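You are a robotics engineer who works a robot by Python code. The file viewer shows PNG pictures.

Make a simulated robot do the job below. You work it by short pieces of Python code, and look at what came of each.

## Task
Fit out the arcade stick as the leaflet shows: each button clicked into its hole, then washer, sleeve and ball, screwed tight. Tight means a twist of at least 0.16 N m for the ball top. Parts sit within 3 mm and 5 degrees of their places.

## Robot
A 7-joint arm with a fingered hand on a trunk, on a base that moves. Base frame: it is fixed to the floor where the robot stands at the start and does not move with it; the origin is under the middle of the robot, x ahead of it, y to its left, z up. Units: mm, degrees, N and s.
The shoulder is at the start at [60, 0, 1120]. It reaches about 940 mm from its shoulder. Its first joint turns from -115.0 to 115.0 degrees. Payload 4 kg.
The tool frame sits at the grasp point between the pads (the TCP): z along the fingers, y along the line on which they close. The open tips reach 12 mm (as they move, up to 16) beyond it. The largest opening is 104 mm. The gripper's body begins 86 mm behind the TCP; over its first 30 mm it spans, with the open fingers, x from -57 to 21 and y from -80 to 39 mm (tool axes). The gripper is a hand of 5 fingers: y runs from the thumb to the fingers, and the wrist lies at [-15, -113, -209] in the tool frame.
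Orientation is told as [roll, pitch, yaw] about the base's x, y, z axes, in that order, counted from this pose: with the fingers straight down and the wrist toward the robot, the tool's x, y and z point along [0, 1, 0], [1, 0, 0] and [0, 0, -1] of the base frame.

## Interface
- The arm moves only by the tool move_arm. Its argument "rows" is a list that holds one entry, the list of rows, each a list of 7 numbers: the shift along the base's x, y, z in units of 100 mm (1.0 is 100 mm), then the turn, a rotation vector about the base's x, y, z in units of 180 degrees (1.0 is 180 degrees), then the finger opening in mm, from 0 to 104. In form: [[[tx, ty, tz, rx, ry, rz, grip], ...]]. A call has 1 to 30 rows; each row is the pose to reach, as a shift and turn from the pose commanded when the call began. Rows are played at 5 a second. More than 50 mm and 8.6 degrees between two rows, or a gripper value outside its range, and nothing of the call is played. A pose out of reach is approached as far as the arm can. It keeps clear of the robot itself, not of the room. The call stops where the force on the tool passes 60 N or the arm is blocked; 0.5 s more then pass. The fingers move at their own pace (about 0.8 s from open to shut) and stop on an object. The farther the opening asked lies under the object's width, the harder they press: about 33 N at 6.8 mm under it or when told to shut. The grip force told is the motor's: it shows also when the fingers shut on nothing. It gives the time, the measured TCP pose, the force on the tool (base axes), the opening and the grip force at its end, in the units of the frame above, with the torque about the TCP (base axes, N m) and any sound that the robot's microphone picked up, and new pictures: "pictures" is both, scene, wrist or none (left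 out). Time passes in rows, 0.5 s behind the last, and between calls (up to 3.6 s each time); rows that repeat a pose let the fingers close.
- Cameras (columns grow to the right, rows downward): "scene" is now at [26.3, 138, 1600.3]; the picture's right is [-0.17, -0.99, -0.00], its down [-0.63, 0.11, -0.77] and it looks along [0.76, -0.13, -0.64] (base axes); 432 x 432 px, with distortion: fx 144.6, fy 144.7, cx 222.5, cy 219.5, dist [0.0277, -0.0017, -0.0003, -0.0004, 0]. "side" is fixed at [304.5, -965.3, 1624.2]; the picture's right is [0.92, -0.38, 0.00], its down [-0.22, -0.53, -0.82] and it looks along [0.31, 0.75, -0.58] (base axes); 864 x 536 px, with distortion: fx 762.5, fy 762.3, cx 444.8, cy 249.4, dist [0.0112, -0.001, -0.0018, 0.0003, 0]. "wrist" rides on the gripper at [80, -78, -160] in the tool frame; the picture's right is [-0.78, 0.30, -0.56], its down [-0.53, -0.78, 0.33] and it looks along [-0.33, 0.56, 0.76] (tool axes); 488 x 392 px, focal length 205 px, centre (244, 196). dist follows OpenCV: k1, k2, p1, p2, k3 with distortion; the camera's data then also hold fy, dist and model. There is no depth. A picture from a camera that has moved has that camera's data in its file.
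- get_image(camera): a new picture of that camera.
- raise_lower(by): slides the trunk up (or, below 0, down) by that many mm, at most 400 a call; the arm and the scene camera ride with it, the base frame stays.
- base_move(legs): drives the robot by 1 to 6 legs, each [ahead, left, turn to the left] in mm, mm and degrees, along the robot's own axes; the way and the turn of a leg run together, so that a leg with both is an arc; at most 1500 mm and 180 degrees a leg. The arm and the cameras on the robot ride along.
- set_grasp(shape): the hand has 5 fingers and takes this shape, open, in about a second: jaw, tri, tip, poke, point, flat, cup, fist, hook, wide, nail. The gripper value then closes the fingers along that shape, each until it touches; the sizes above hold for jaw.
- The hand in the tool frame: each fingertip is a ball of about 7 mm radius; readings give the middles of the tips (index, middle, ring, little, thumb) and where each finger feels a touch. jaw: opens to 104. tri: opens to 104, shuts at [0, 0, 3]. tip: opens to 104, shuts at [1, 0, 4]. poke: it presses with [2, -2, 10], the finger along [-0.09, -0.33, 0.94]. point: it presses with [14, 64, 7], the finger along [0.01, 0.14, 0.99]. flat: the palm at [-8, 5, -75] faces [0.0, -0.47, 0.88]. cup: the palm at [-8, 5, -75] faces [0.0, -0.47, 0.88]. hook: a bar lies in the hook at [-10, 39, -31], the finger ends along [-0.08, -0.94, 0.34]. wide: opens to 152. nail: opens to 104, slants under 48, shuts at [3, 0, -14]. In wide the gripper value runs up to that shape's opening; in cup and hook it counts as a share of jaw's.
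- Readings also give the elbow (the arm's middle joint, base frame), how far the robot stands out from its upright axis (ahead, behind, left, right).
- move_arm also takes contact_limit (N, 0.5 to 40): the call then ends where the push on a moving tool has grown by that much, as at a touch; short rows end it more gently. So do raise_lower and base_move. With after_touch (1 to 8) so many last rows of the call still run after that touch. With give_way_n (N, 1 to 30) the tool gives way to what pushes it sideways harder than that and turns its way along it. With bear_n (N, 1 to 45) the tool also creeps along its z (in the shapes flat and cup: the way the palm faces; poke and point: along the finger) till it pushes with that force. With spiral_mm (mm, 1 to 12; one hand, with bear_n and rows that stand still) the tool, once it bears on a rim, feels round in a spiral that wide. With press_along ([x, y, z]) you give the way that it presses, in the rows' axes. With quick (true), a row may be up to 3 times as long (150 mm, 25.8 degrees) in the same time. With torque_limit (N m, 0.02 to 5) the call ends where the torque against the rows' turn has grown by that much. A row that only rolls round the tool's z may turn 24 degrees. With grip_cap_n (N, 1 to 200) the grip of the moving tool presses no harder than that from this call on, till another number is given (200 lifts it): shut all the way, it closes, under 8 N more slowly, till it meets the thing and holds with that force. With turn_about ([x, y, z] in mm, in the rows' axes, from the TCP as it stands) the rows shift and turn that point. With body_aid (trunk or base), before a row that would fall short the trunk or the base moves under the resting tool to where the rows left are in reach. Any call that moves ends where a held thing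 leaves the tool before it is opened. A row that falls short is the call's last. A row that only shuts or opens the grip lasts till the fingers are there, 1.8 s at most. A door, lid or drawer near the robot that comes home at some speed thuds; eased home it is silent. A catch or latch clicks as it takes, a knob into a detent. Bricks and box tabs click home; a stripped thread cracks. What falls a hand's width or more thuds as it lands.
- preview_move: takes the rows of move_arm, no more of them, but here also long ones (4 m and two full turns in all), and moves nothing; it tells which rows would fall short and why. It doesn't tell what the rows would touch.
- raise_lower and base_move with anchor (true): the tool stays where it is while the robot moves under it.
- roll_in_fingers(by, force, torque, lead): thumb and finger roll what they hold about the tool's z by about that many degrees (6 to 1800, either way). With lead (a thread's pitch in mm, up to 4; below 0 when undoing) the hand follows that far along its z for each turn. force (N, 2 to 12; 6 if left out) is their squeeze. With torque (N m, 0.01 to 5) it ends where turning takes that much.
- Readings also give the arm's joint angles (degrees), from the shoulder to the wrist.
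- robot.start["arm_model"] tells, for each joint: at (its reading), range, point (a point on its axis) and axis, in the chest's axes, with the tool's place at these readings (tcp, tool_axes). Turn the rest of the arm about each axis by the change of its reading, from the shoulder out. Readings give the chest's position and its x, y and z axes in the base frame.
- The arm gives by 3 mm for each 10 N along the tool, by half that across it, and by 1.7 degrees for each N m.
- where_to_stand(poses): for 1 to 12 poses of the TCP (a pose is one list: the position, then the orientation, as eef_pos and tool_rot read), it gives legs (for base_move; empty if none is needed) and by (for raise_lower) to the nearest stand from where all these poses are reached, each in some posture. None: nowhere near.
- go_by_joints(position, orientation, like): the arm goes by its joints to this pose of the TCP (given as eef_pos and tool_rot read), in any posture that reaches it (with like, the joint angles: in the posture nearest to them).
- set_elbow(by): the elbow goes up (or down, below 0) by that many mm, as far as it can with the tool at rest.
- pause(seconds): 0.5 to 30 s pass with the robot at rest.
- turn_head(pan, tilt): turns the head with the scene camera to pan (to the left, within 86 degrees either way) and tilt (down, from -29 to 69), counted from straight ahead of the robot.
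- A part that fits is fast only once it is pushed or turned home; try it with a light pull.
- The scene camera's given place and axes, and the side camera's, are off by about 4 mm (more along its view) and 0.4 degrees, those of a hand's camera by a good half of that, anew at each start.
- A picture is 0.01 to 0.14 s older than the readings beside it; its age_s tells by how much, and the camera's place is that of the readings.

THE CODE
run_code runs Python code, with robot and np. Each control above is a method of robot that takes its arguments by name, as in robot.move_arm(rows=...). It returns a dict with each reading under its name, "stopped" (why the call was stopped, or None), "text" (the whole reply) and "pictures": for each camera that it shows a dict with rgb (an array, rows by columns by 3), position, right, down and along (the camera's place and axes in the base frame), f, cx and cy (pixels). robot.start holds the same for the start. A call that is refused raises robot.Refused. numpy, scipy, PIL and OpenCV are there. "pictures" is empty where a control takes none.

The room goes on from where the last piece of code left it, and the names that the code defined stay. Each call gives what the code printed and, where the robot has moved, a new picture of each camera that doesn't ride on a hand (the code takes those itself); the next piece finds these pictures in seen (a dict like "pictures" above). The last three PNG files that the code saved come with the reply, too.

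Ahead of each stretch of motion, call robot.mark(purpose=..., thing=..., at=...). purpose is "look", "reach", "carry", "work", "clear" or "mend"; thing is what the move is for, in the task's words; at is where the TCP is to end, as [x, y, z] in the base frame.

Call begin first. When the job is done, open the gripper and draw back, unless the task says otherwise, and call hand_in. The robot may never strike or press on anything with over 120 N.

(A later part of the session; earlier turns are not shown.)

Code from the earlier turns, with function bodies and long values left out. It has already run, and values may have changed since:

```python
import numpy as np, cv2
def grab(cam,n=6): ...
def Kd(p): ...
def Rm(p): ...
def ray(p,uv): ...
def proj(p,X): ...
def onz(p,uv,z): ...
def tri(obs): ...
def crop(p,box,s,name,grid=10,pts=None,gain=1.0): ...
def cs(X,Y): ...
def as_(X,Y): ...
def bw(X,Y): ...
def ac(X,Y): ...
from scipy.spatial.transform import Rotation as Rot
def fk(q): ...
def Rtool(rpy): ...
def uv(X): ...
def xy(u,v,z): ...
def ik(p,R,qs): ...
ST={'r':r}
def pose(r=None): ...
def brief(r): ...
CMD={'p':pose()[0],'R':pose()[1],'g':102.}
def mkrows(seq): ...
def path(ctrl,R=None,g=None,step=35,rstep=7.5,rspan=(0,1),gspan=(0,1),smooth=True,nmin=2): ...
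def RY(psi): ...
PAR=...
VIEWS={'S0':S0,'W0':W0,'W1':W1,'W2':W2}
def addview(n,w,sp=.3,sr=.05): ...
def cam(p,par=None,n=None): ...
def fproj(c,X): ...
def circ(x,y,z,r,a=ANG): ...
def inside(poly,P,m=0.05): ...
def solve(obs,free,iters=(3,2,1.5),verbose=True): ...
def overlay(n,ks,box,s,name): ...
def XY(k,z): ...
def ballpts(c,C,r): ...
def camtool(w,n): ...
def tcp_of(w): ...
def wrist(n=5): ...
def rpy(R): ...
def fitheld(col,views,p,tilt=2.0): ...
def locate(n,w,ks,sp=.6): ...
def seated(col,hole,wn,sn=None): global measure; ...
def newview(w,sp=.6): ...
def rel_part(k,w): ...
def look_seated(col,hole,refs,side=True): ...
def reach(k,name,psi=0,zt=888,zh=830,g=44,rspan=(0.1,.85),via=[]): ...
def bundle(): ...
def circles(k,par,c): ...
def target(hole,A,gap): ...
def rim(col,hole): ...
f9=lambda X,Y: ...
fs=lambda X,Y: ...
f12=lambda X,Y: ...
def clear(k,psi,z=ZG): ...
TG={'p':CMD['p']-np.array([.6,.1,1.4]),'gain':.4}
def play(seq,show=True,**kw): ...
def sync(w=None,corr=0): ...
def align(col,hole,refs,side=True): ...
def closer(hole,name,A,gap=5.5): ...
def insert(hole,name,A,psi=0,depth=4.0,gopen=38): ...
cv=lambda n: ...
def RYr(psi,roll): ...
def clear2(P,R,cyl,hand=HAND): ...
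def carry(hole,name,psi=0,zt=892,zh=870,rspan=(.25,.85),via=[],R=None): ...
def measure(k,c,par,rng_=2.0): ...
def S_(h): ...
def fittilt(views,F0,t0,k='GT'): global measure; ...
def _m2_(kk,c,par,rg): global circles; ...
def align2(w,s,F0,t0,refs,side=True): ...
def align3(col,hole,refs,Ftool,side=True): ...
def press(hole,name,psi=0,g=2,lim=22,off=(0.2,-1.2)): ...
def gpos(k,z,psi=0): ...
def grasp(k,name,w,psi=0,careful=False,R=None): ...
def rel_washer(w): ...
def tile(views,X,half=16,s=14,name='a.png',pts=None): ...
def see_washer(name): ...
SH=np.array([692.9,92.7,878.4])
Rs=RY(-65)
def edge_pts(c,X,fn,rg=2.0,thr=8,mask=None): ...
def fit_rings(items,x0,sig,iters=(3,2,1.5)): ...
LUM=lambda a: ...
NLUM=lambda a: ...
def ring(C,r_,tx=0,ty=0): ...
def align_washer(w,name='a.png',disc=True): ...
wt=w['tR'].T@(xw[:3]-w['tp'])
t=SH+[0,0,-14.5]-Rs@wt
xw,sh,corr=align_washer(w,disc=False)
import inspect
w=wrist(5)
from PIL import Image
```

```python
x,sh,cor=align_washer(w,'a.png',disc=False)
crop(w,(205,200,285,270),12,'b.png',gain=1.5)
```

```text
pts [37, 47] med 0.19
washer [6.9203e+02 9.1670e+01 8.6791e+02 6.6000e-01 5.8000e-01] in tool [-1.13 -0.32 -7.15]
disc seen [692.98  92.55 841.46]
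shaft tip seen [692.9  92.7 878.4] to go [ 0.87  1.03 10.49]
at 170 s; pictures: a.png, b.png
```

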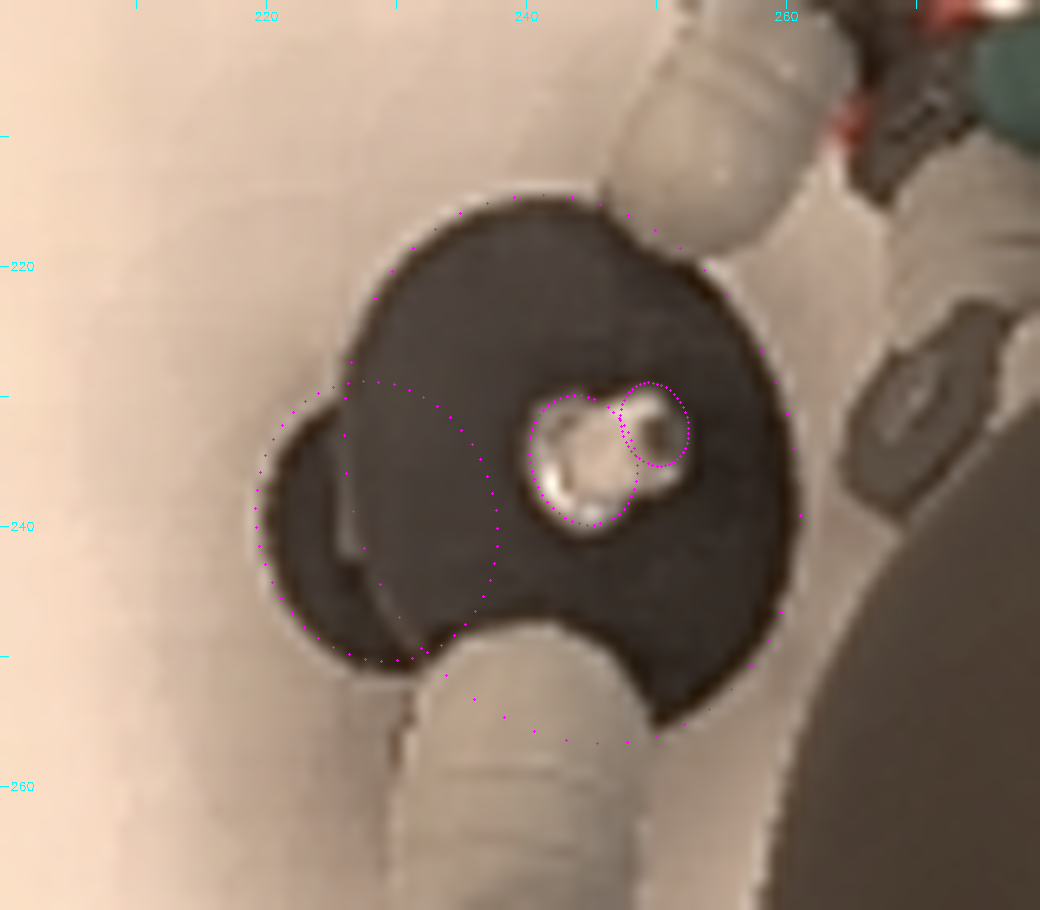

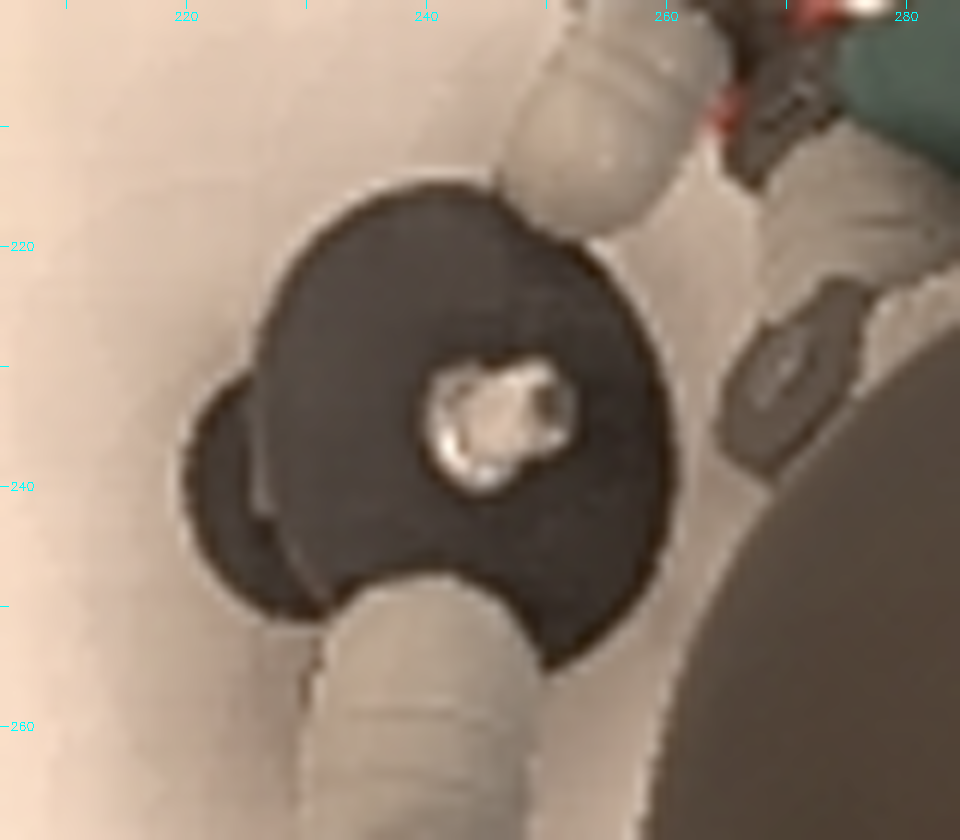

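```python
p=CMD['p']+[-0.3,0.05,-6.5]
robot.mark(purpose='carry',thing='washer',at=[float(v) for v in p])
r=play(path([p],step=2.5,nmin=3),contact_limit=3)
w=wrist(4); sync(w)
print(w['tp'])
x,sh,cor=align_washer(w,'a.png',disc=False)
```

```text
{'clock': 171.4, 'stopped': None, 'eef_pos': [694.1, 92.1, 856.0], 'tool_rot': [0.0, -0.1, -53.2], 'contact_force': [-0.5, 0.9, -0.2], 'moment': [-0.01, 0.0, -0.03], 'opening': 28.5, 'grip_force': 8.8}
   fingertips: [[2.8, 21.1, -13.2], [-8.4, -1.8, -59.4], [-24.7, -4.3, -66.0], [-36.4, -4.2, -69.6], [1.8, -23.8, -14.0]]
   touch: [[-3.1, 17.4, -7.5], -, -, -, [-1.8, -18.1, -6.7]]
   joints allow a turn about the tool's z of: [260.0, -290.0]
[693.43114882  92.84086006 855.19955463]
pts [33, 9] med 0.23
washer [ 6.9235e+02  9.2880e+01  8.6238e+02 -8.5000e-01  3.1000e-01] in tool [-0.83 -0.68 -7.18]
disc seen [692.98  92.55 841.46]
shaft tip seen [692.9  92.7 878.4] to go [ 0.55 -0.18 16.02]
at 171 s; pictures: scene, side, a.png
```

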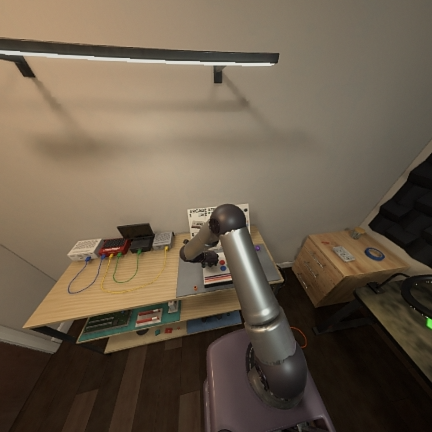

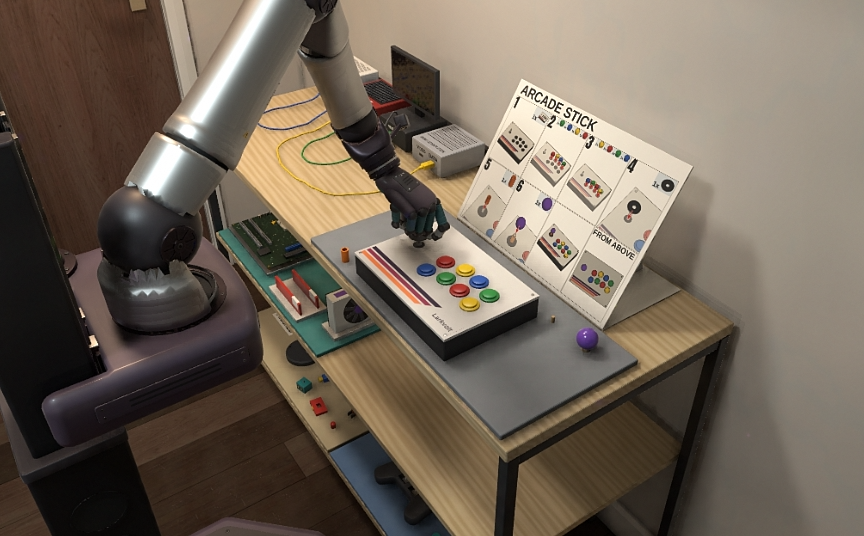

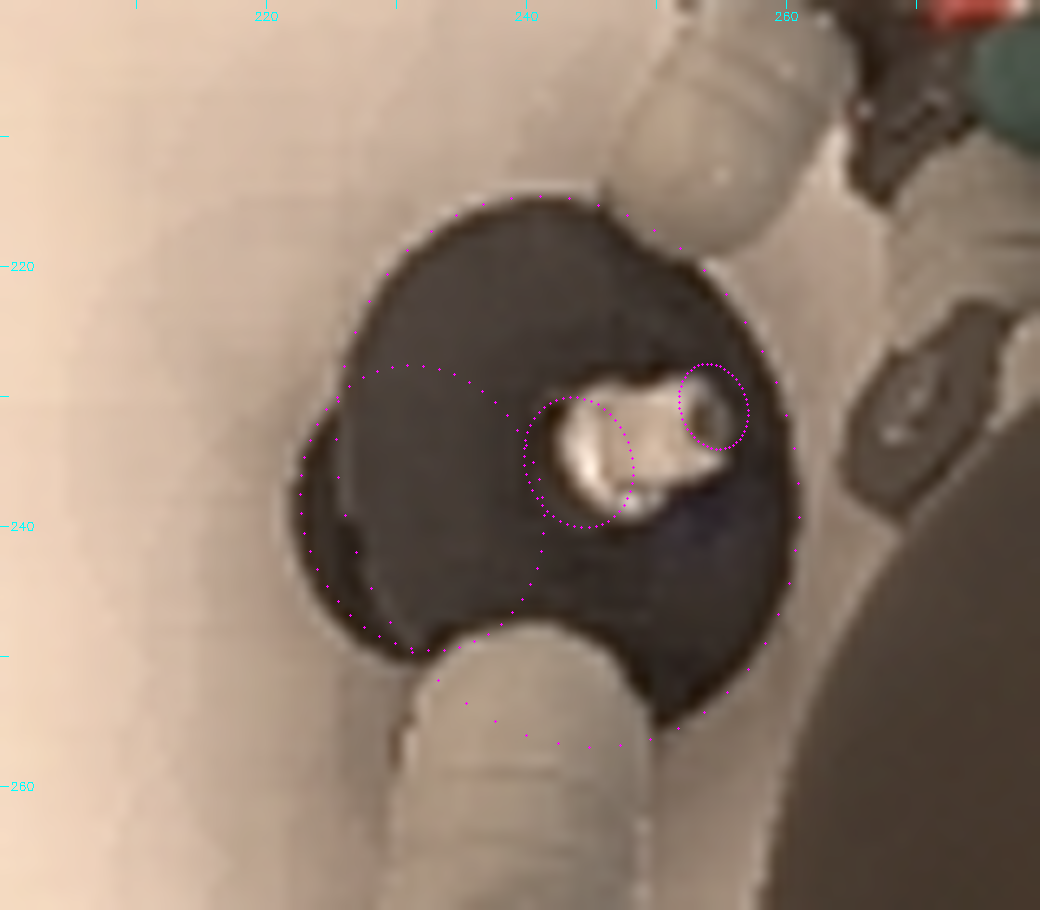

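```python
robot.mark(purpose='clear',thing='washer',at=[float(v) for v in CMD['p']])
r=play([(CMD['p'].copy(),CMD['R'],44)])
print(r['text'])
w=wrist(5); sync(w)
crop(w,(195,190,295,280),10,'b.png',gain=1.4,pts=fproj(cam(w,PAR),ring([692.95,92.6,843],PAR['rw'])))
s=grab('side',6)
crop(s,(380,200,470,270),11,'c.png',gain=1.3)
```

```text
{'clock': 172.8, 'stopped': None, 'eef_pos': [694.0, 92.2, 856.0], 'tool_rot': [0.0, -0.1, -53.2], 'contact_force': [-1.1, -0.5, -0.1], 'moment': [0.03, -0.02, 0.04], 'opening': 44.2, 'grip_force': 0.1}
   mean force: [-0.12, 0.1, -0.27]
   fingertips: [[0.9, 29.1, -14.0], [-9.7, -3.5, -48.6], [-25.1, -7.5, -56.7], [-35.5, -7.6, -61.9], [0.6, -30.0, -15.1]]
   joints allow a turn about the tool's z of: [260.0, -290.0]
clock: 172.8
eef_pos: [694.0, 92.2, 856.0]
tool_rot: [0.0, -0.1, -53.2]
contact_force: [-1.1, -0.5, -0.1]
mean force: [-0.12, 0.1, -0.27]
moment: [0.03, -0.02, 0.04]
opening: 44.2
grip_force: 0.1
shape: nail
fingertips: [[0.9, 29.1, -14.0], [-9.7, -3.5, -48.6], [-25.1, -7.5, -56.7], [-35.5, -7.6, -61.9], [0.6, -30.0, -15.1]]
joint angles: [-16.8, 49.8, 17.4, 97.3, 116.9, -59.4, -39.3]
elbow: [504.2, -5.4, 1346.1]
joints allow a turn about the tool's z of: [260.0, -290.0]
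trunk travel left (down, up): [-702.0, 288.0]
robot x, y, heading: [212.4, -149.5, 12.1]
stands out: [558.0, 276.0, 288.0, 276.0]
chest position: [213.8, -147.0, 1121.9]
chest axes: [[0.9771, 0.2128, -0.0016], [-0.2128, 0.9771, -0.0013], [0.0013, 0.0016, 1.0]]
head pan, tilt: [-9.6, 39.7]
at 173 s; pictures: scene, side, b.png, c.png
```

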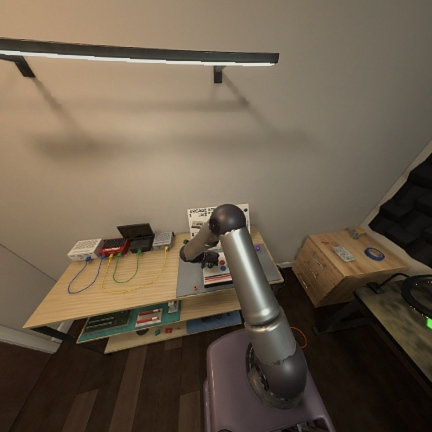

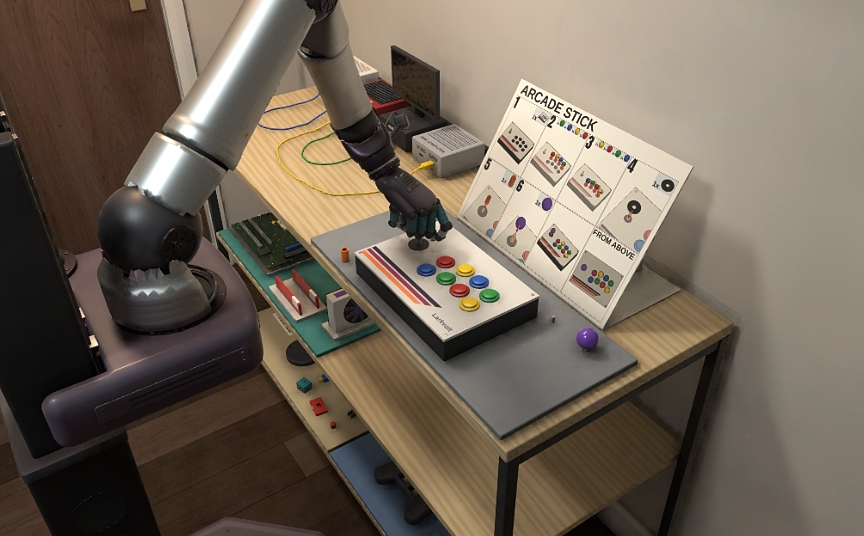

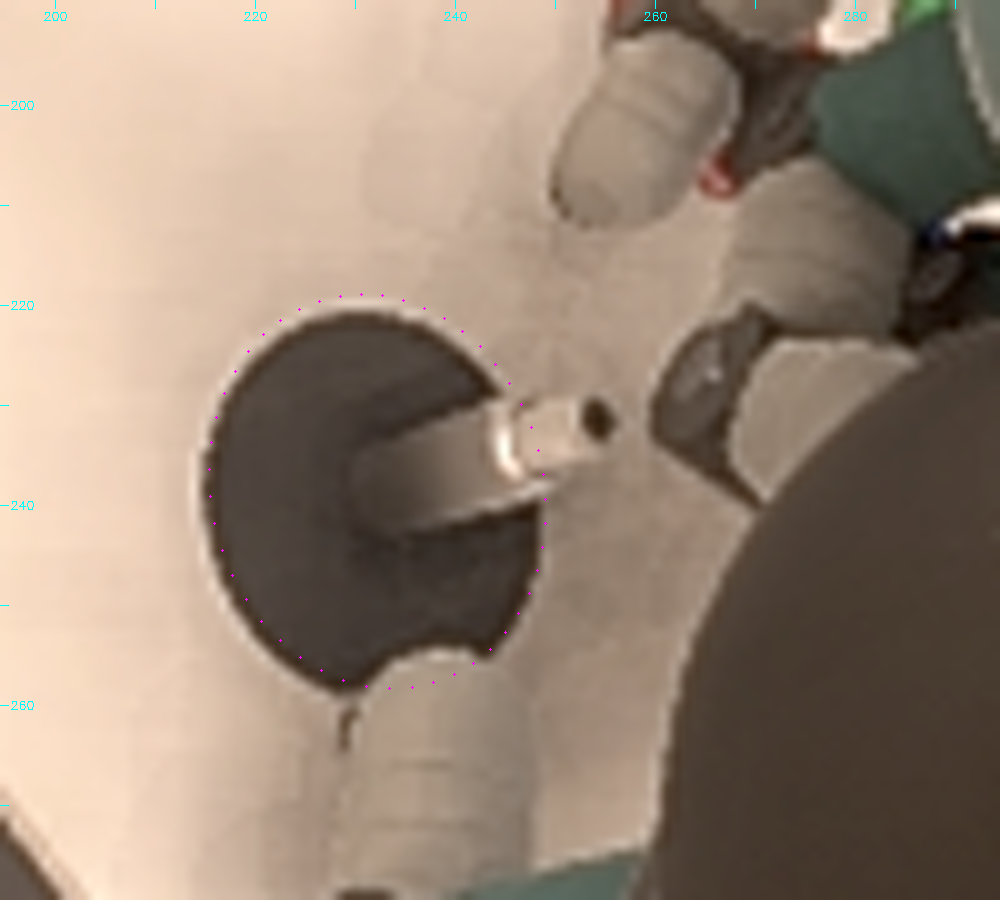

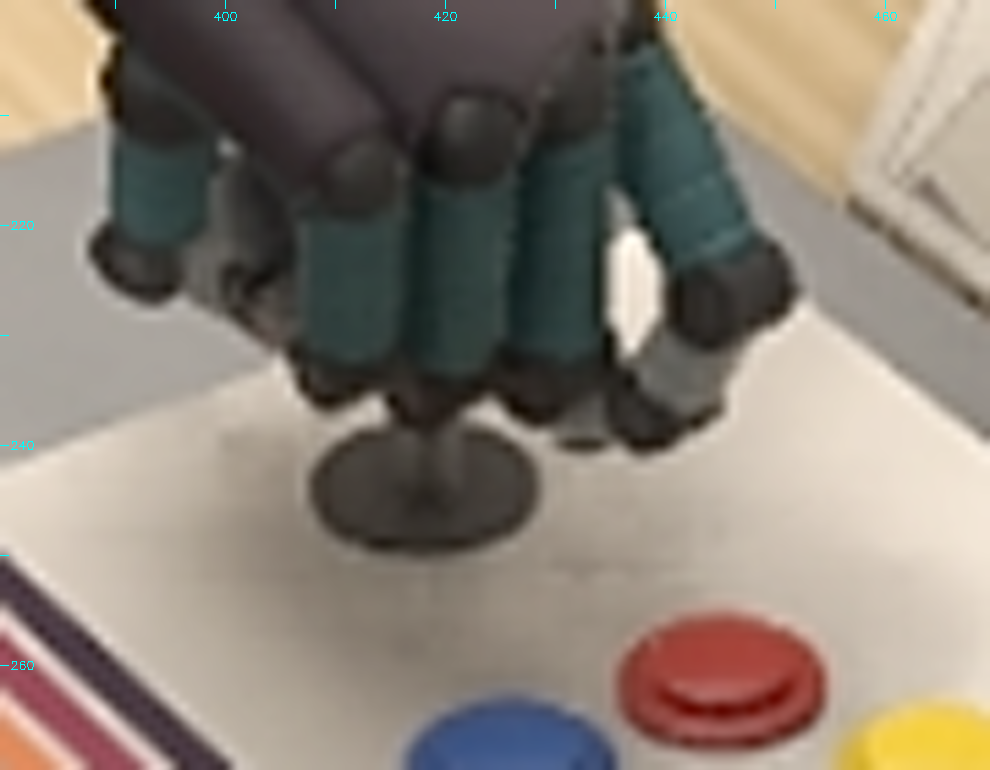

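```python
c=cam(w,PAR); cs=cam(s,PAR)
x=fit_rings([(c,lambda x:ring(x[:3],PAR['rw'],x[3],x[4]),LUM,None),(cs,lambda x:ring(x[:3],PAR['rw'],x[3],x[4]),LUM,None)],[692.9,92.6,843,0,0],[2,2,3,4,4]);print('washer',x.round(2))
print(list(VIEWS.keys()))
SL0=np.array([574,163,805.])
for n in VIEWS:
    c_=cv(n)
    q=fproj(c_,SL0[None])[0]
    d=(SL0-c_['position'])@c_['along']
    H,W=c_['rgb'].shape[:2]
    if d>0 and 0<q[0]<W and 0<q[1]<H: print(n,q.round(1),round(d), c_['position'].round(0))
crop(s,(325,235,365,272),22,'c.png',gain=1.1,grid=5)
```

```text
pts [42, 43] med 0.19
washer [ 6.9191e+02  9.3000e+01  8.4150e+02 -8.0000e-02 -1.7000e-01]
['S0', 'W0', 'W1', 'W2', 'Wa', 'Wb', 'Wc', 'Sc', 'Wd', 'Sd', 'We', 'Se', 'Wf', 'Sf', 'Wh', 'V1', 'V2', 'V2s', 'V3', 'V3s', 'V4', 'V5', 'V6', 'V6s', 'V7', 'V7s', 'V8', 'V8s', 'V9', 'V9s', 'V10', 'V11', 'V11s', 'V12', 'V12s', 'V13', 'V13s', 'V14', 'V14s', 'V15', 'V16', 'V16s', 'V17', 'V17s', 'V18', 'V18s', 'V19', 'V19s', 'V20', 'V21', 'V22', 'V23', 'V23s', 'V24', 'V24s', 'V25', 'V26', 'V26s', 'V27', 'V27s', 'V28', 'V28s', 'V29', 'V29s', 'V30', 'V30s', 'V31', 'V32', 'V33', 'V33s', 'V34', 'V34s', 'V35', 'V35s', 'V36', 'V36s', 'V37', 'V38', 'V38s', 'V39', 'V39s', 'V40', 'V41', 'V42', 'V43', 'V44', 'V45', 'V46', 'V47', 'V48', 'V49', 'V50', 'V50s']
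S0 [344.7 253.9] 1404 [ 306. -961. 1623.]
Sc [344.7 253.9] 1404 [ 306. -961. 1623.]
Sd [344.7 253.9] 1404 [ 306. -961. 1623.]
Se [344.7 253.9] 1404 [ 306. -961. 1623.]
Sf [344.7 253.9] 1404 [ 306. -961. 1623.]
V2s [344.7 253.9] 1404 [ 306. -961. 1623.]
V3s [344.7 253.9] 1404 [ 306. -961. 1623.]
V6s [344.7 253.9] 1404 [ 306. -961. 1623.]
V7s [344.7 253.9] 1404 [ 306. -961. 1623.]
V8s [344.7 253.9] 1404 [ 306. -961. 1623.]
V9s [344.7 253.9] 1404 [ 306. -961. 1623.]
V11s [344.7 253.9] 1404 [ 306. -961. 1623.]
V12s [344.7 253.9] 1404 [ 306. -961. 1623.]
V13s [344.7 253.9] 1404 [ 306. -961. 1623.]
V14s [344.7 253.9] 1404 [ 306. -961. 1623.]
V16s [344.7 253.9] 1404 [ 306. -961. 1623.]
V17s [344.7 253.9] 1404 [ 306. -961. 1623.]
V18s [344.7 253.9] 1404 [ 306. -961. 1623.]
V19s [344.7 253.9] 1404 [ 306. -961. 1623.]
V23s [344.7 253.9] 1404 [ 306. -961. 1623.]
V24s [344.7 253.9] 1404 [ 306. -961. 1623.]
V26s [344.7 253.9] 1404 [ 306. -961. 1623.]
V27s [344.7 253.9] 1404 [ 306. -961. 1623.]
V28s [344.7 253.9] 1404 [ 306. -961. 1623.]
V29s [344.7 253.9] 1404 [ 306. -961. 1623.]
V30s [344.7 253.9] 1404 [ 306. -961. 1623.]
V33s [344.7 253.9] 1404 [ 306. -961. 1623.]
V34s [344.7 253.9] 1404 [ 306. -961. 1623.]
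V35s [344.7 253.9] 1404 [ 306. -961. 1623.]
V36s [344.7 253.9] 1404 [ 306. -961. 1623.]
V38s [344.7 253.9] 1404 [ 306. -961. 1623.]
V39s [344.7 253.9] 1404 [ 306. -961. 1623.]
V50 [200.8 390.9] 195 [ 707.  205. 1038.]
V50s [344.7 253.9] 1404 [ 306. -961. 1623.]
at 173 s; pictures: c.png
```

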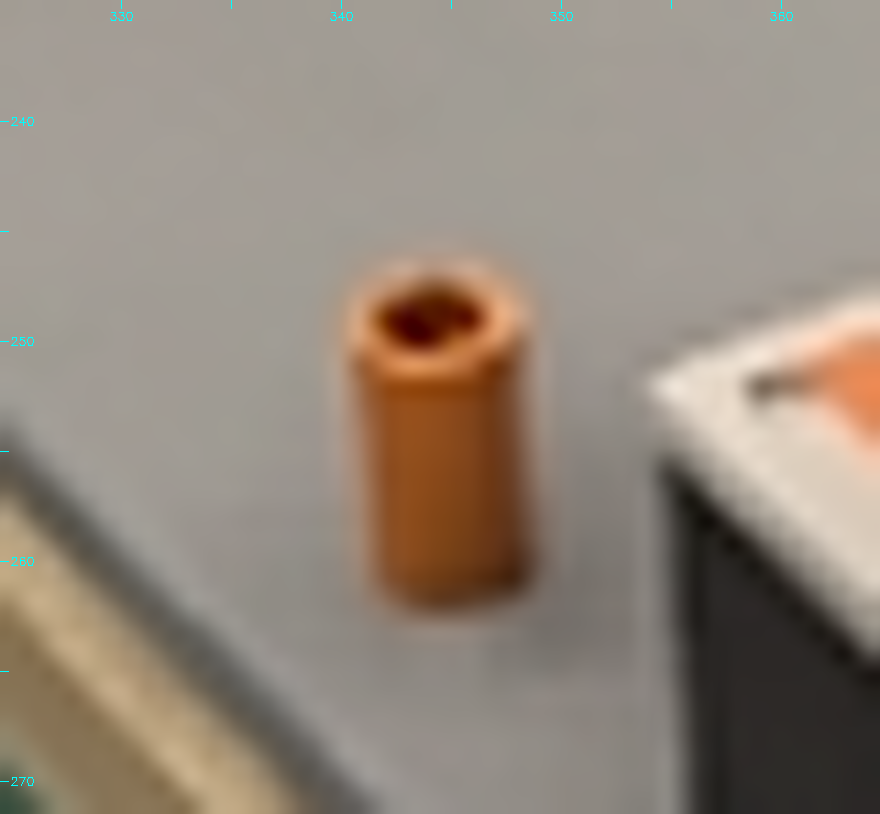

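```python
cs=cam(s,PAR)
def ORANGE(a):
    a=np.asarray(a,float); return -(a[...,0]-a[...,2])/(a.sum(-1)+30)*300
def cyl_outline(c,x,y,z0,z1,r):
    P=np.concatenate([circ(x,y,z0,r),circ(x,y,z1,r)]); q=fproj(c,P)
    return cv2.convexHull(q.astype(np.float32))[:,0,:]
def rend(c,x,box,ss=8):
    x0,y0,x1,y1=box
    h=cyl_outline(c,x[0],x[1],790.5,x[2],x[3])
    m=np.zeros(((y1-y0)*ss,(x1-x0)*ss),np.uint8)
    cv2.fillConvexPoly(m,np.round(((h-[x0,y0]+.5)*ss-.5)*16).astype(np.int32),255,cv2.LINE_AA,4)
    return cv2.resize(m,(x1-x0,y1-y0),interpolation=cv2.INTER_AREA)/255.
top=onz(cs,(344.2,248.9),817.5); bot=onz(cs,(345.3,260.0),790.5); print(top,bot,uv(top),uv(bot))
for h in (25,26,27,28): print(h,onz(cs,(344.2,248.9),790.5+h).round(1))
crop(cs,(325,235,365,272),22,'c.png',gain=1.1,grid=5,pts=np.concatenate([fproj(cs,circ(*top[:2],817.5,7)),fproj(cs,circ(*top[:2],790.5,7)),fproj(cs,circ(*top[:2],817.5,4.8))]))
TIPH={'idx':(0.5,22,3.5,7),'iDIP':(3,41,-3,8),'iPIP':(8,52,-28,9),'mPIP':(-9,32,-22,9),'mDIP':(-9,8,-28,8),'rPIP':(-27,24,-23,9),'lPIP':(-42,15,-35,8),'lDIP':(-39,-6,-42,7),'th':(0,-22,3,7.5),'thIP':(0,-39,-8,9),'palm':(-46,0,-75,12)}
def case_clear(P,R):
    out=[]
    for k,(a,b,c_,r_) in TIPH.items():
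        X=P+R@np.array([a,b,c_]); U=uv(X)
        d=np.array([max(590-U[0],0,U[0]-781.5),max(-287-U[1],0,U[1]+6),max(X[2]-841.3,0)])
        out.append((round(np.linalg.norm(d)-r_,1),k))
    return sorted(out)[:3]
for psi in (-65,-45,-20,0,10,15,25,40):
    print(psi,case_clear(np.array([*top[:2],813.5]),RY(psi)))
```

```text
[573.55709416 161.17926878 817.5       ] [574.32037663 163.6498873  790.5       ] [594.46660993  39.44548934 817.5       ] [595.72294056  41.70561971 790.5       ]
25 [574.2 164.  815.5]
26 [573.9 162.6 816.5]
27 [573.6 161.2 817.5]
28 [573.2 159.8 818.5]
-65 [(np.float64(-7.3), 'iPIP'), (np.float64(1.6), 'iDIP'), (np.float64(3.6), 'mPIP')]
-45 [(np.float64(0.4), 'rPIP'), (np.float64(5.3), 'iPIP'), (np.float64(7.5), 'mPIP')]
-20 [(np.float64(-0.8), 'lPIP'), (np.float64(2.9), 'rPIP'), (np.float64(16.0), 'lDIP')]
0 [(np.float64(-0.0), 'lPIP'), (np.float64(8.7), 'lDIP'), (np.float64(9.4), 'rPIP')]
10 [(np.float64(1.8), 'lPIP'), (np.float64(8.4), 'lDIP'), (np.float64(14.0), 'rPIP')]
15 [(np.float64(3.3), 'lPIP'), (np.float64(8.5), 'lDIP'), (np.float64(16.6), 'rPIP')]
25 [(np.float64(7.5), 'lPIP'), (np.float64(9.1), 'lDIP'), (np.float64(22.1), 'rPIP')]
40 [(np.float64(11.4), 'lDIP'), (np.float64(16.0), 'lPIP'), (np.float64(23.6), 'thIP')]
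at 173 s; pictures: c.png
```

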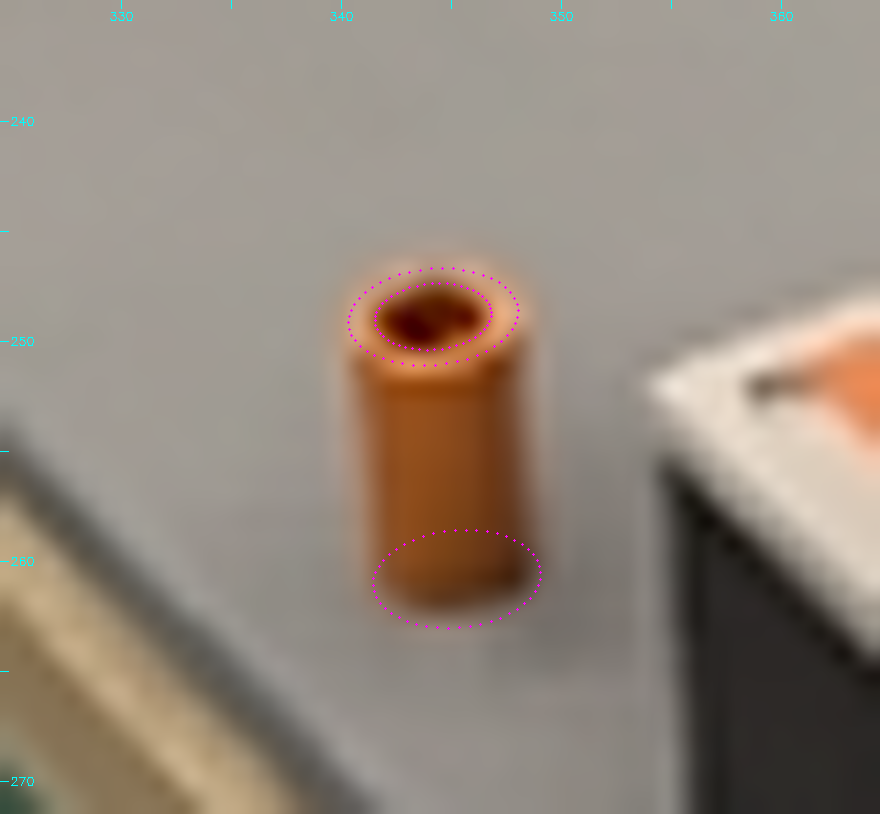

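```python
SLV=np.array([574.2,164.0,815.5]); Rv=RY(30)
hov=np.array([SLV[0],SLV[1],848.])
p0=CMD['p']
seq=path([[p0[0],p0[1],897],[SLV[0]+12,SLV[1]-4,893],hov],R=Rv,rspan=(0.25,0.92),rstep=8.3)
print(len(seq))
for p,R,g in seq: print(p.round(0),Rot.from_matrix(R@RY(0).T).as_rotvec(degrees=True).round(0)[2],case_clear(p,R)[0])
print(robot.preview_move(rows=mkrows(seq))['text'])
```

```text
18
[693.  93. 861.] -65.0 (np.float64(9.0), 'idx')
[693.  93. 869.] -65.0 (np.float64(16.8), 'idx')
[693.  93. 878.] -65.0 (np.float64(26.2), 'idx')
[690.  94. 888.] -65.0 (np.float64(36.4), 'idx')
[682.  99. 894.] -61.0 (np.float64(42.7), 'idx')
[672. 106. 896.] -53.0 (np.float64(43.9), 'th')
[660. 113. 896.] -45.0 (np.float64(43.9), 'idx')
[648. 121. 895.] -38.0 (np.float64(43.5), 'idx')
[637. 128. 895.] -30.0 (np.float64(43.1), 'idx')
[625. 136. 894.] -22.0 (np.float64(42.7), 'idx')
[613. 143. 894.] -14.0 (np.float64(44.2), 'idx')
[602. 150. 893.] -6.0 (np.float64(48.0), 'idx')
[591. 156. 889.] 2.0 (np.float64(50.0), 'th')
[584. 160. 880.] 10.0 (np.float64(45.5), 'th')
[580. 162. 870.] 18.0 (np.float64(39.5), 'th')
[578. 163. 861.] 26.0 (np.float64(34.4), 'th')
[576. 163. 854.] 30.0 (np.float64(31.8), 'th')
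[574. 164. 848.] 30.0 (np.float64(32.1), 'th')
every row is in reach
fingertips at the last pose, as now bent (base frame): [[594.0, 183.0, 863.0], [577.0, 155.0, 897.0], [584.0, 139.0, 906.0], [591.0, 131.0, 911.0], [550.0, 144.0, 864.0]]
at 173 s; pictures: scene, side
```

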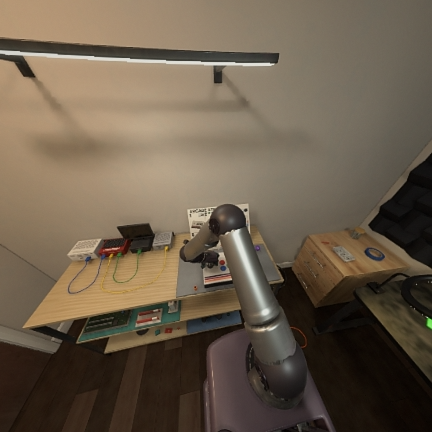

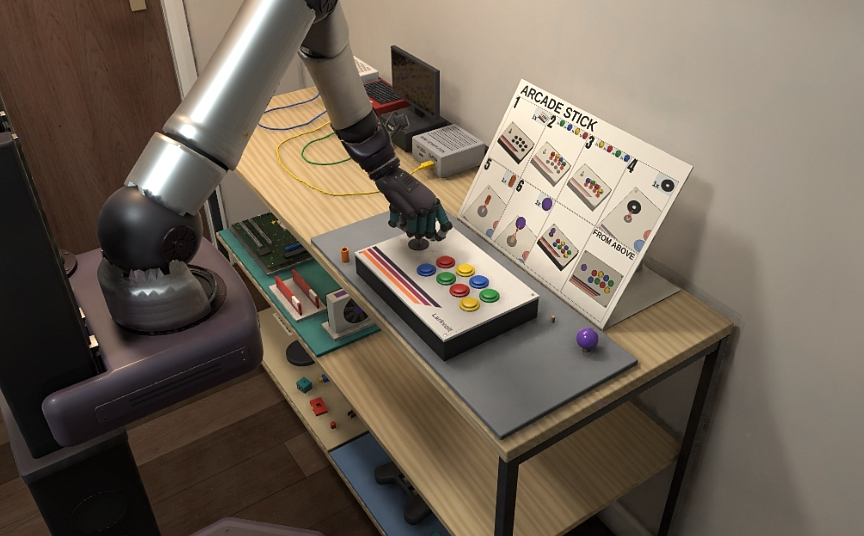

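```python
robot.mark(purpose='reach',thing='sleeve',at=[float(SLV[0]),float(SLV[1]),812.5])
r=play(seq)
r=robot.set_grasp(shape='tip'); ST['r']=r; CMD['g']=104; print(r['text'])
w=wrist(5); sync(w); print(w['tp'],CMD['p'])
s=grab('side',5)
c=cam(w,PAR)
Image.fromarray(np.clip(w['rgb'],0,255).astype(np.uint8)).resize((976,784),Image.LANCZOS).save('w.png')
q=fproj(c,np.array([[*SLV[:2],803]]))[0].astype(int)
crop(c,(q[0]-25,q[1]-22,q[0]+25,q[1]+22),18,'b.png',gain=1.2,grid=5,pts=np.concatenate([fproj(c,circ(*SLV,7)),fproj(c,circ(*SLV[:2],790.5,7))]))
```

```text
{'clock': 177.0, 'stopped': None, 'eef_pos': [574.9, 163.4, 849.3], 'tool_rot': [-0.2, -0.2, 42.0], 'contact_force': [-0.1, -0.5, 0.4], 'moment': [-0.04, 0.01, 0.02], 'opening': 44.0, 'grip_force': 0.1}
   fingertips: [[0.9, 29.1, -14.0], [-9.5, -2.7, -47.1], [-24.8, -7.2, -55.1], [-35.5, -7.6, -61.9], [0.6, -30.0, -15.1]]
   joints allow a turn about the tool's z of: [340.0, -230.0]
clock: 177.9
eef_pos: [575.2, 163.4, 849.4]
tool_rot: [-0.2, -0.2, 42.0]
contact_force: [1.3, -0.5, 0.8]
moment: [-0.01, -0.01, 0.0]
opening: 93.6
grip_force: 0.0
shape: tip
fingertips: [[-0.3, 56.6, 3.4], [-9.5, -2.7, -47.1], [-24.8, -7.2, -55.1], [-35.5, -7.6, -61.9], [1.5, -58.3, 1.6]]
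joint angles: [-5.0, 42.6, 28.3, 126.2, 30.0, -26.7, -41.5]
elbow: [496.8, -67.6, 1379.2]
trunk travel left (down, up): [-702.0, 288.0]
robot x, y, heading: [212.4, -149.5, 12.1]
stands out: [482.0, 276.0, 276.0, 276.0]
chest position: [213.5, -147.3, 1121.9]
chest axes: [[0.9771, 0.2128, -0.0013], [-0.2128, 0.9771, -0.0011], [0.0011, 0.0013, 1.0]]
head pan, tilt: [-9.6, 39.7]
[575.01612647 164.21828771 848.38767134] [574.52645059 164.08731509 848.15506853]
at 178 s; pictures: scene, side, w.png, b.png
```

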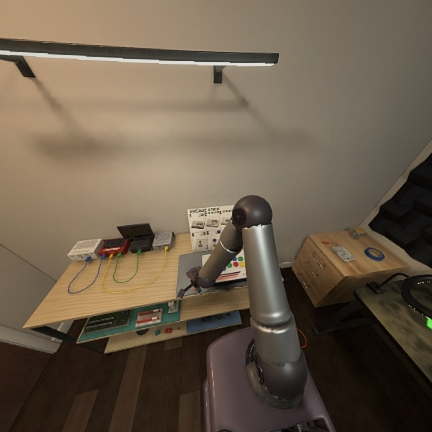

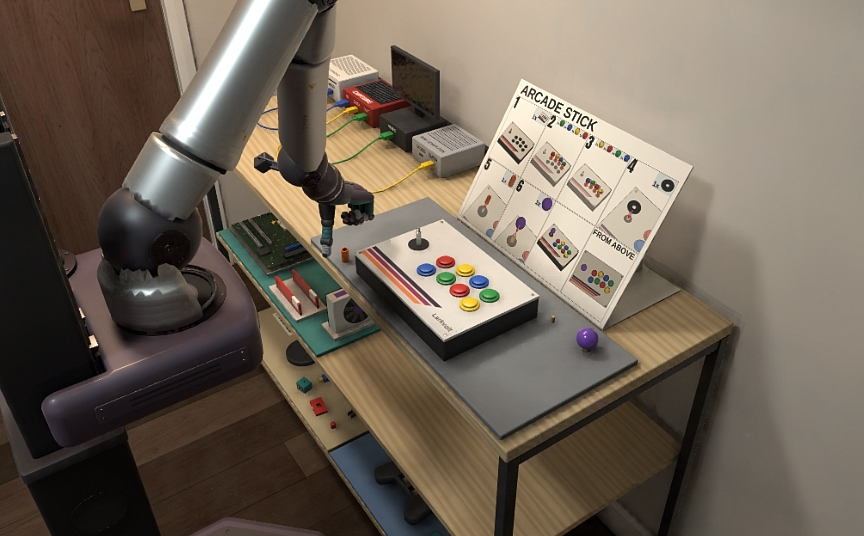

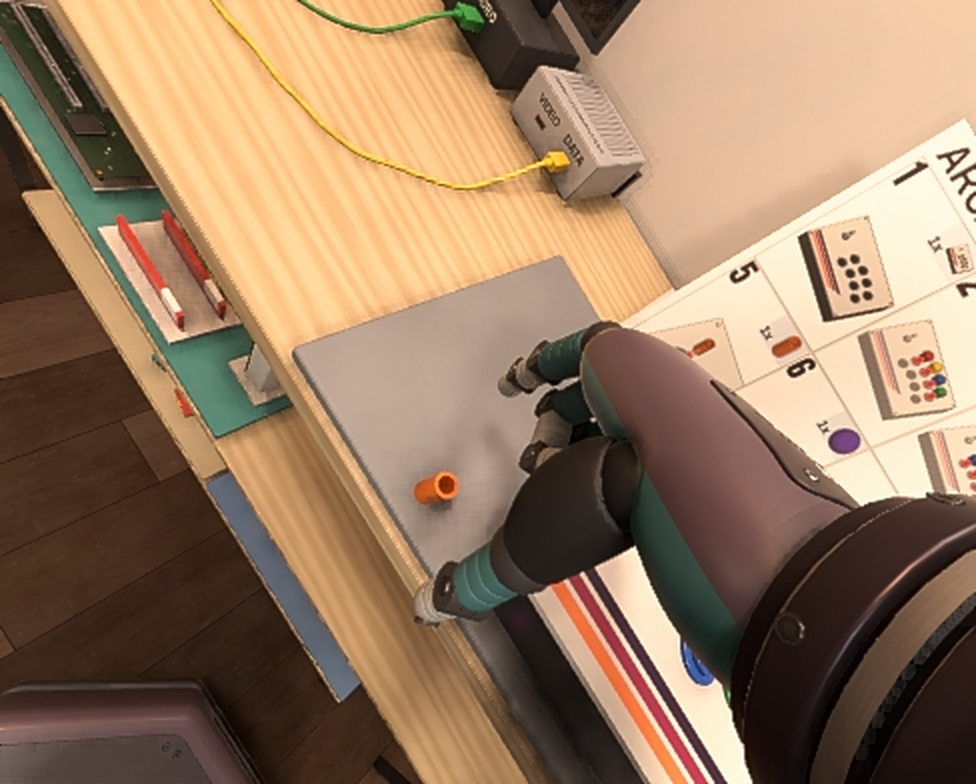

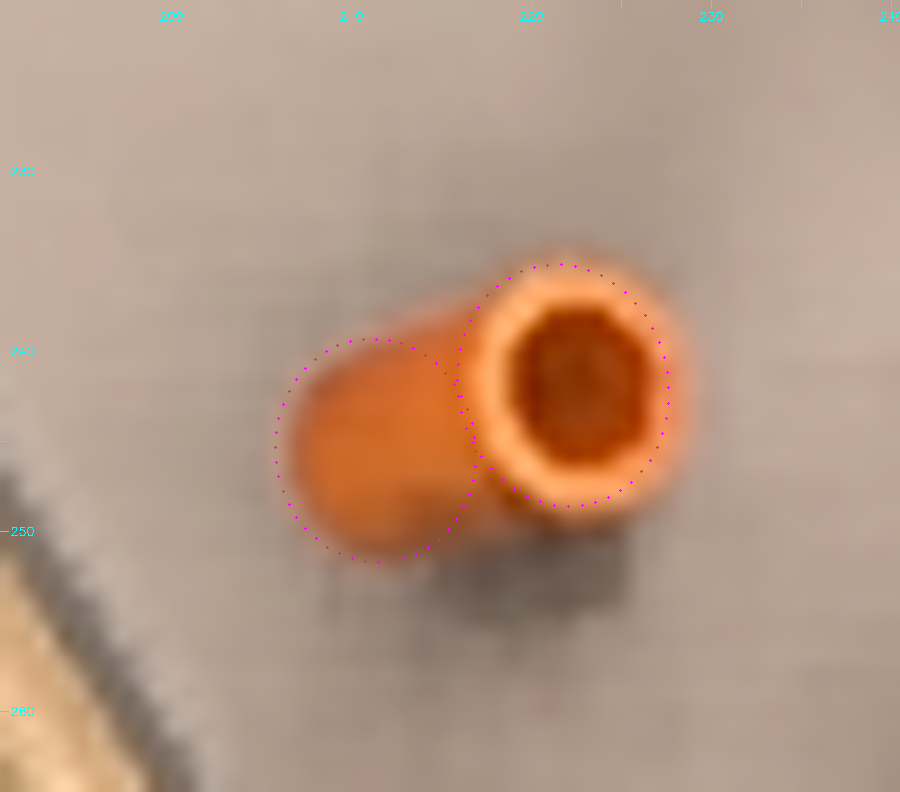

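```python
cs=cam(s,PAR)
def GREY(a):
    a=np.asarray(a,float); return -(a[...,0]-a[...,2])
qt=fproj(c,SLV[None])[0]; qb=fproj(c,np.array([[*SLV[:2],790.5]]))[0]; ax=(qt-qb)/np.linalg.norm(qt-qb)
st=fproj(cs,SLV[None])[0]; sb=fproj(cs,np.array([[*SLV[:2],790.5]]))[0]
items=[(c,lambda x:ring([x[0],x[1],x[2]],x[4]),LUM,None),
       (c,lambda x:ring([x[0],x[1],x[2]],x[3]),GREY,lambda p:(p-qt)@ax>0),
       (c,lambda x:ring([x[0],x[1],790.5],x[5]),GREY,lambda p:(p-qb)@ax<0),
       (cs,lambda x:ring([x[0],x[1],x[2]],x[4]),LUM,None),
       (cs,lambda x:ring([x[0],x[1],790.5],x[5]),GREY,lambda p:p[1]>sb[1])]
x=fit_rings(items,[*SLV,7,4.7,7],[3,3,3,1,1,1],iters=(2,1.5,1.2)); print(x.round(2))
x2=fit_rings(items[:3],x,[3,3,3,1,1,1],iters=(1.5,1.2)); print(x2.round(2))
print('in tool',(w['tR'].T@(x[:3]-w['tp'])).round(2))
crop(c,(q[0]-25,q[1]-22,q[0]+25,q[1]+22),18,'b.png',gain=1.2,grid=5,pts=np.concatenate([fproj(c,circ(*x[:3],x[3])),fproj(c,circ(*x[:3],x[4])),fproj(c,circ(*x[:2],790.5,x[5]))]))
crop(cs,(395,215,440,255),20,'c.png',gain=1.2,grid=5,pts=np.concatenate([fproj(cs,circ(*SH[:2],842.5,19.2))]))
```

```text
pts [48, 26, 23, 48, 25] med 0.19
[574.54 163.57 816.25   7.24   4.72   6.27]
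pts [48, 26, 23] med 0.1
[574.48 163.57 816.65   7.13   4.77   6.24]
in tool [-0.07 -0.89 32.14]
at 178 s; pictures: b.png, c.png
```

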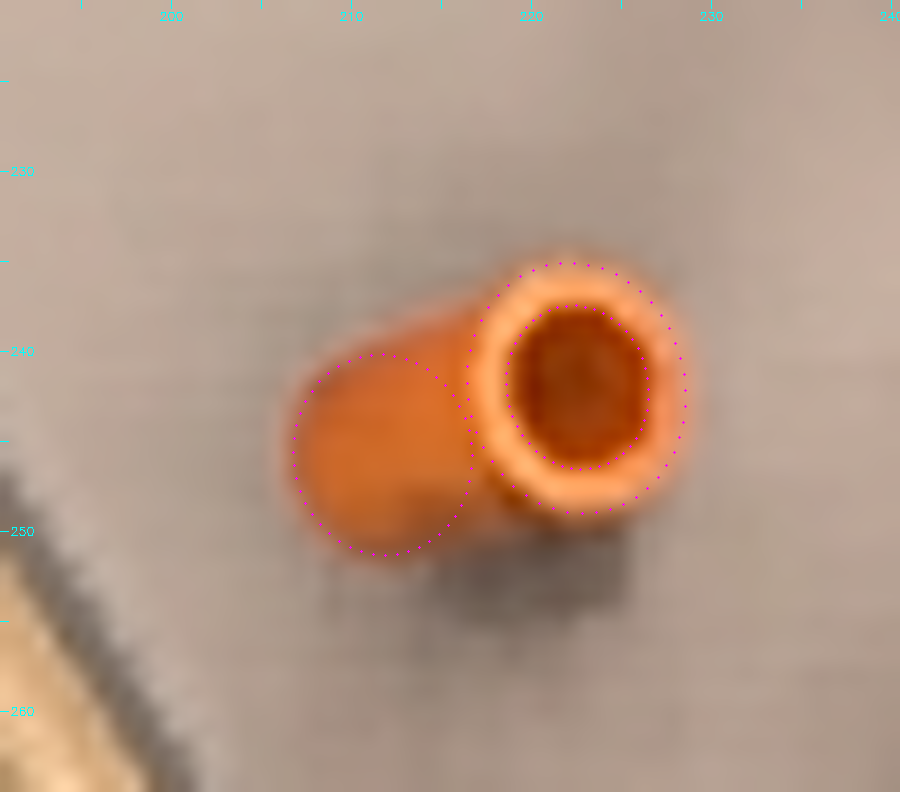

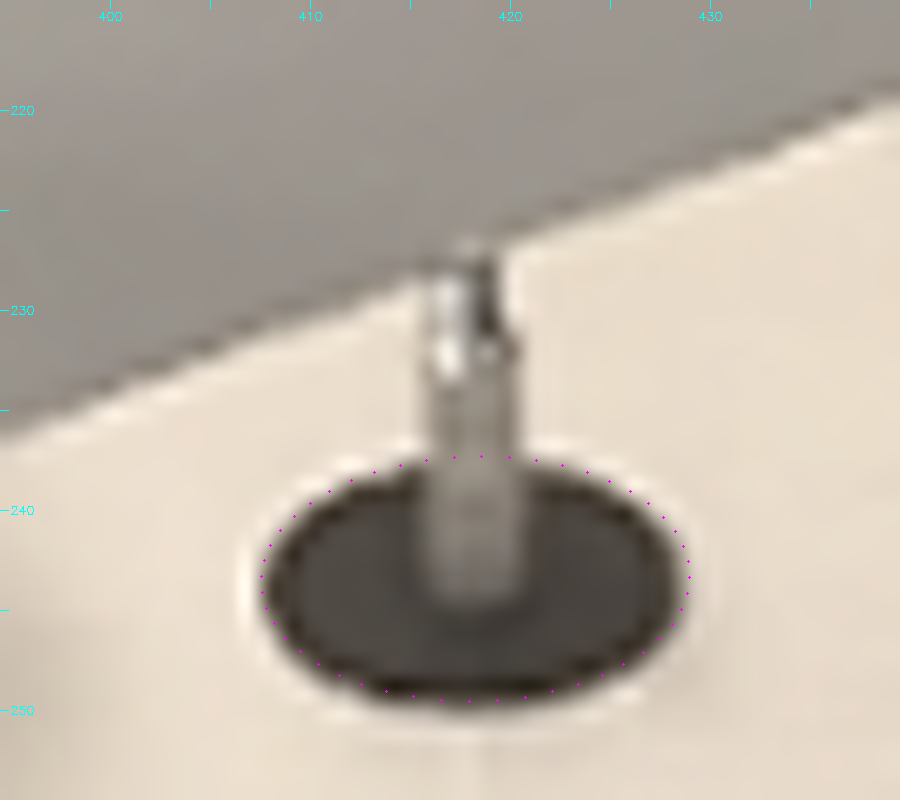

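```python
SLV=np.array([574.5,163.6,816.4]); RS_O,RS_I=7.0,4.75
pg=np.array([SLV[0],SLV[1],812.8])-Rv@np.array([0.4,-0.6,0])
robot.mark(purpose='reach',thing='sleeve',at=[float(v) for v in pg])
r=play(path([pg],R=Rv,g=26,step=9,gspan=(0,0.65)),contact_limit=4)
w=wrist(4); sync(w); c=cam(w,PAR); print(w['tp'],pg)
def fit_sleeve(c,x0,name='b.png',h=25.9,zs=.5):
    qt=fproj(c,np.array(x0[:3])[None])[0]; qb=fproj(c,(np.array(x0[:3])-[0,0,h])[None])[0]; ax=(qt-qb)/np.linalg.norm(qt-qb)
    bot=lambda x:np.array([x[0]+x[3],x[1]+x[4],x[2]-h])
    items=[(c,lambda x:ring(x[:3],RS_I),LUM,None),(c,lambda x:ring(x[:3],7.15),GREY,lambda p:(p-qt)@ax>0),(c,lambda x:ring(bot(x),6.25),GREY,lambda p:(p-qb)@ax<0)]
    x=fit_rings(items,[*x0[:3],0,0],[3,3,zs,3,3],iters=(2.5,1.5,1.2))
    q=((qt+qb)/2).astype(int)
    crop(c,(q[0]-35,q[1]-30,q[0]+35,q[1]+30),14,name,gain=1.2,grid=5,pts=np.concatenate([fproj(c,circ(*x[:3],7.15)),fproj(c,circ(*x[:3],RS_I)),fproj(c,circ(*bot(x),6.25))]))
    return x,bot(x)
x,b=fit_sleeve(c,SLV); print(x.round(2),'in tool',(w['tR'].T@(x[:3]-w['tp'])).round(2),(w['tR'].T@(b-w['tp'])).round(2))
```

```text
{'clock': 179.9, 'stopped': None, 'eef_pos': [574.1, 162.6, 814.0], 'tool_rot': [0.0, 0.3, 41.6], 'contact_force': [-0.5, -0.5, 0.6], 'moment': [0.0, -0.01, -0.01], 'opening': 24.6, 'grip_force': 0.2}
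   fingertips: [[0.3, 20.4, 3.5], [-7.9, -2.4, -47.2], [-24.8, -7.2, -55.1], [-35.5, -7.6, -61.9], [-0.4, -20.6, 3.1]]
   joints allow a turn about the tool's z of: [340.0, -230.0]
[574.9972044  162.15696233 812.37190679] [575.21371995 163.70297491 812.8       ]
pts [48, 24, 24] med 0.1
[ 5.7447e+02  1.6257e+02  8.1643e+02 -8.0000e-02  2.6000e-01] in tool [ 0.67 -0.15 -4.06] [ 0.88  0.15 21.84]
at 180 s; pictures: scene, side, b.png
```

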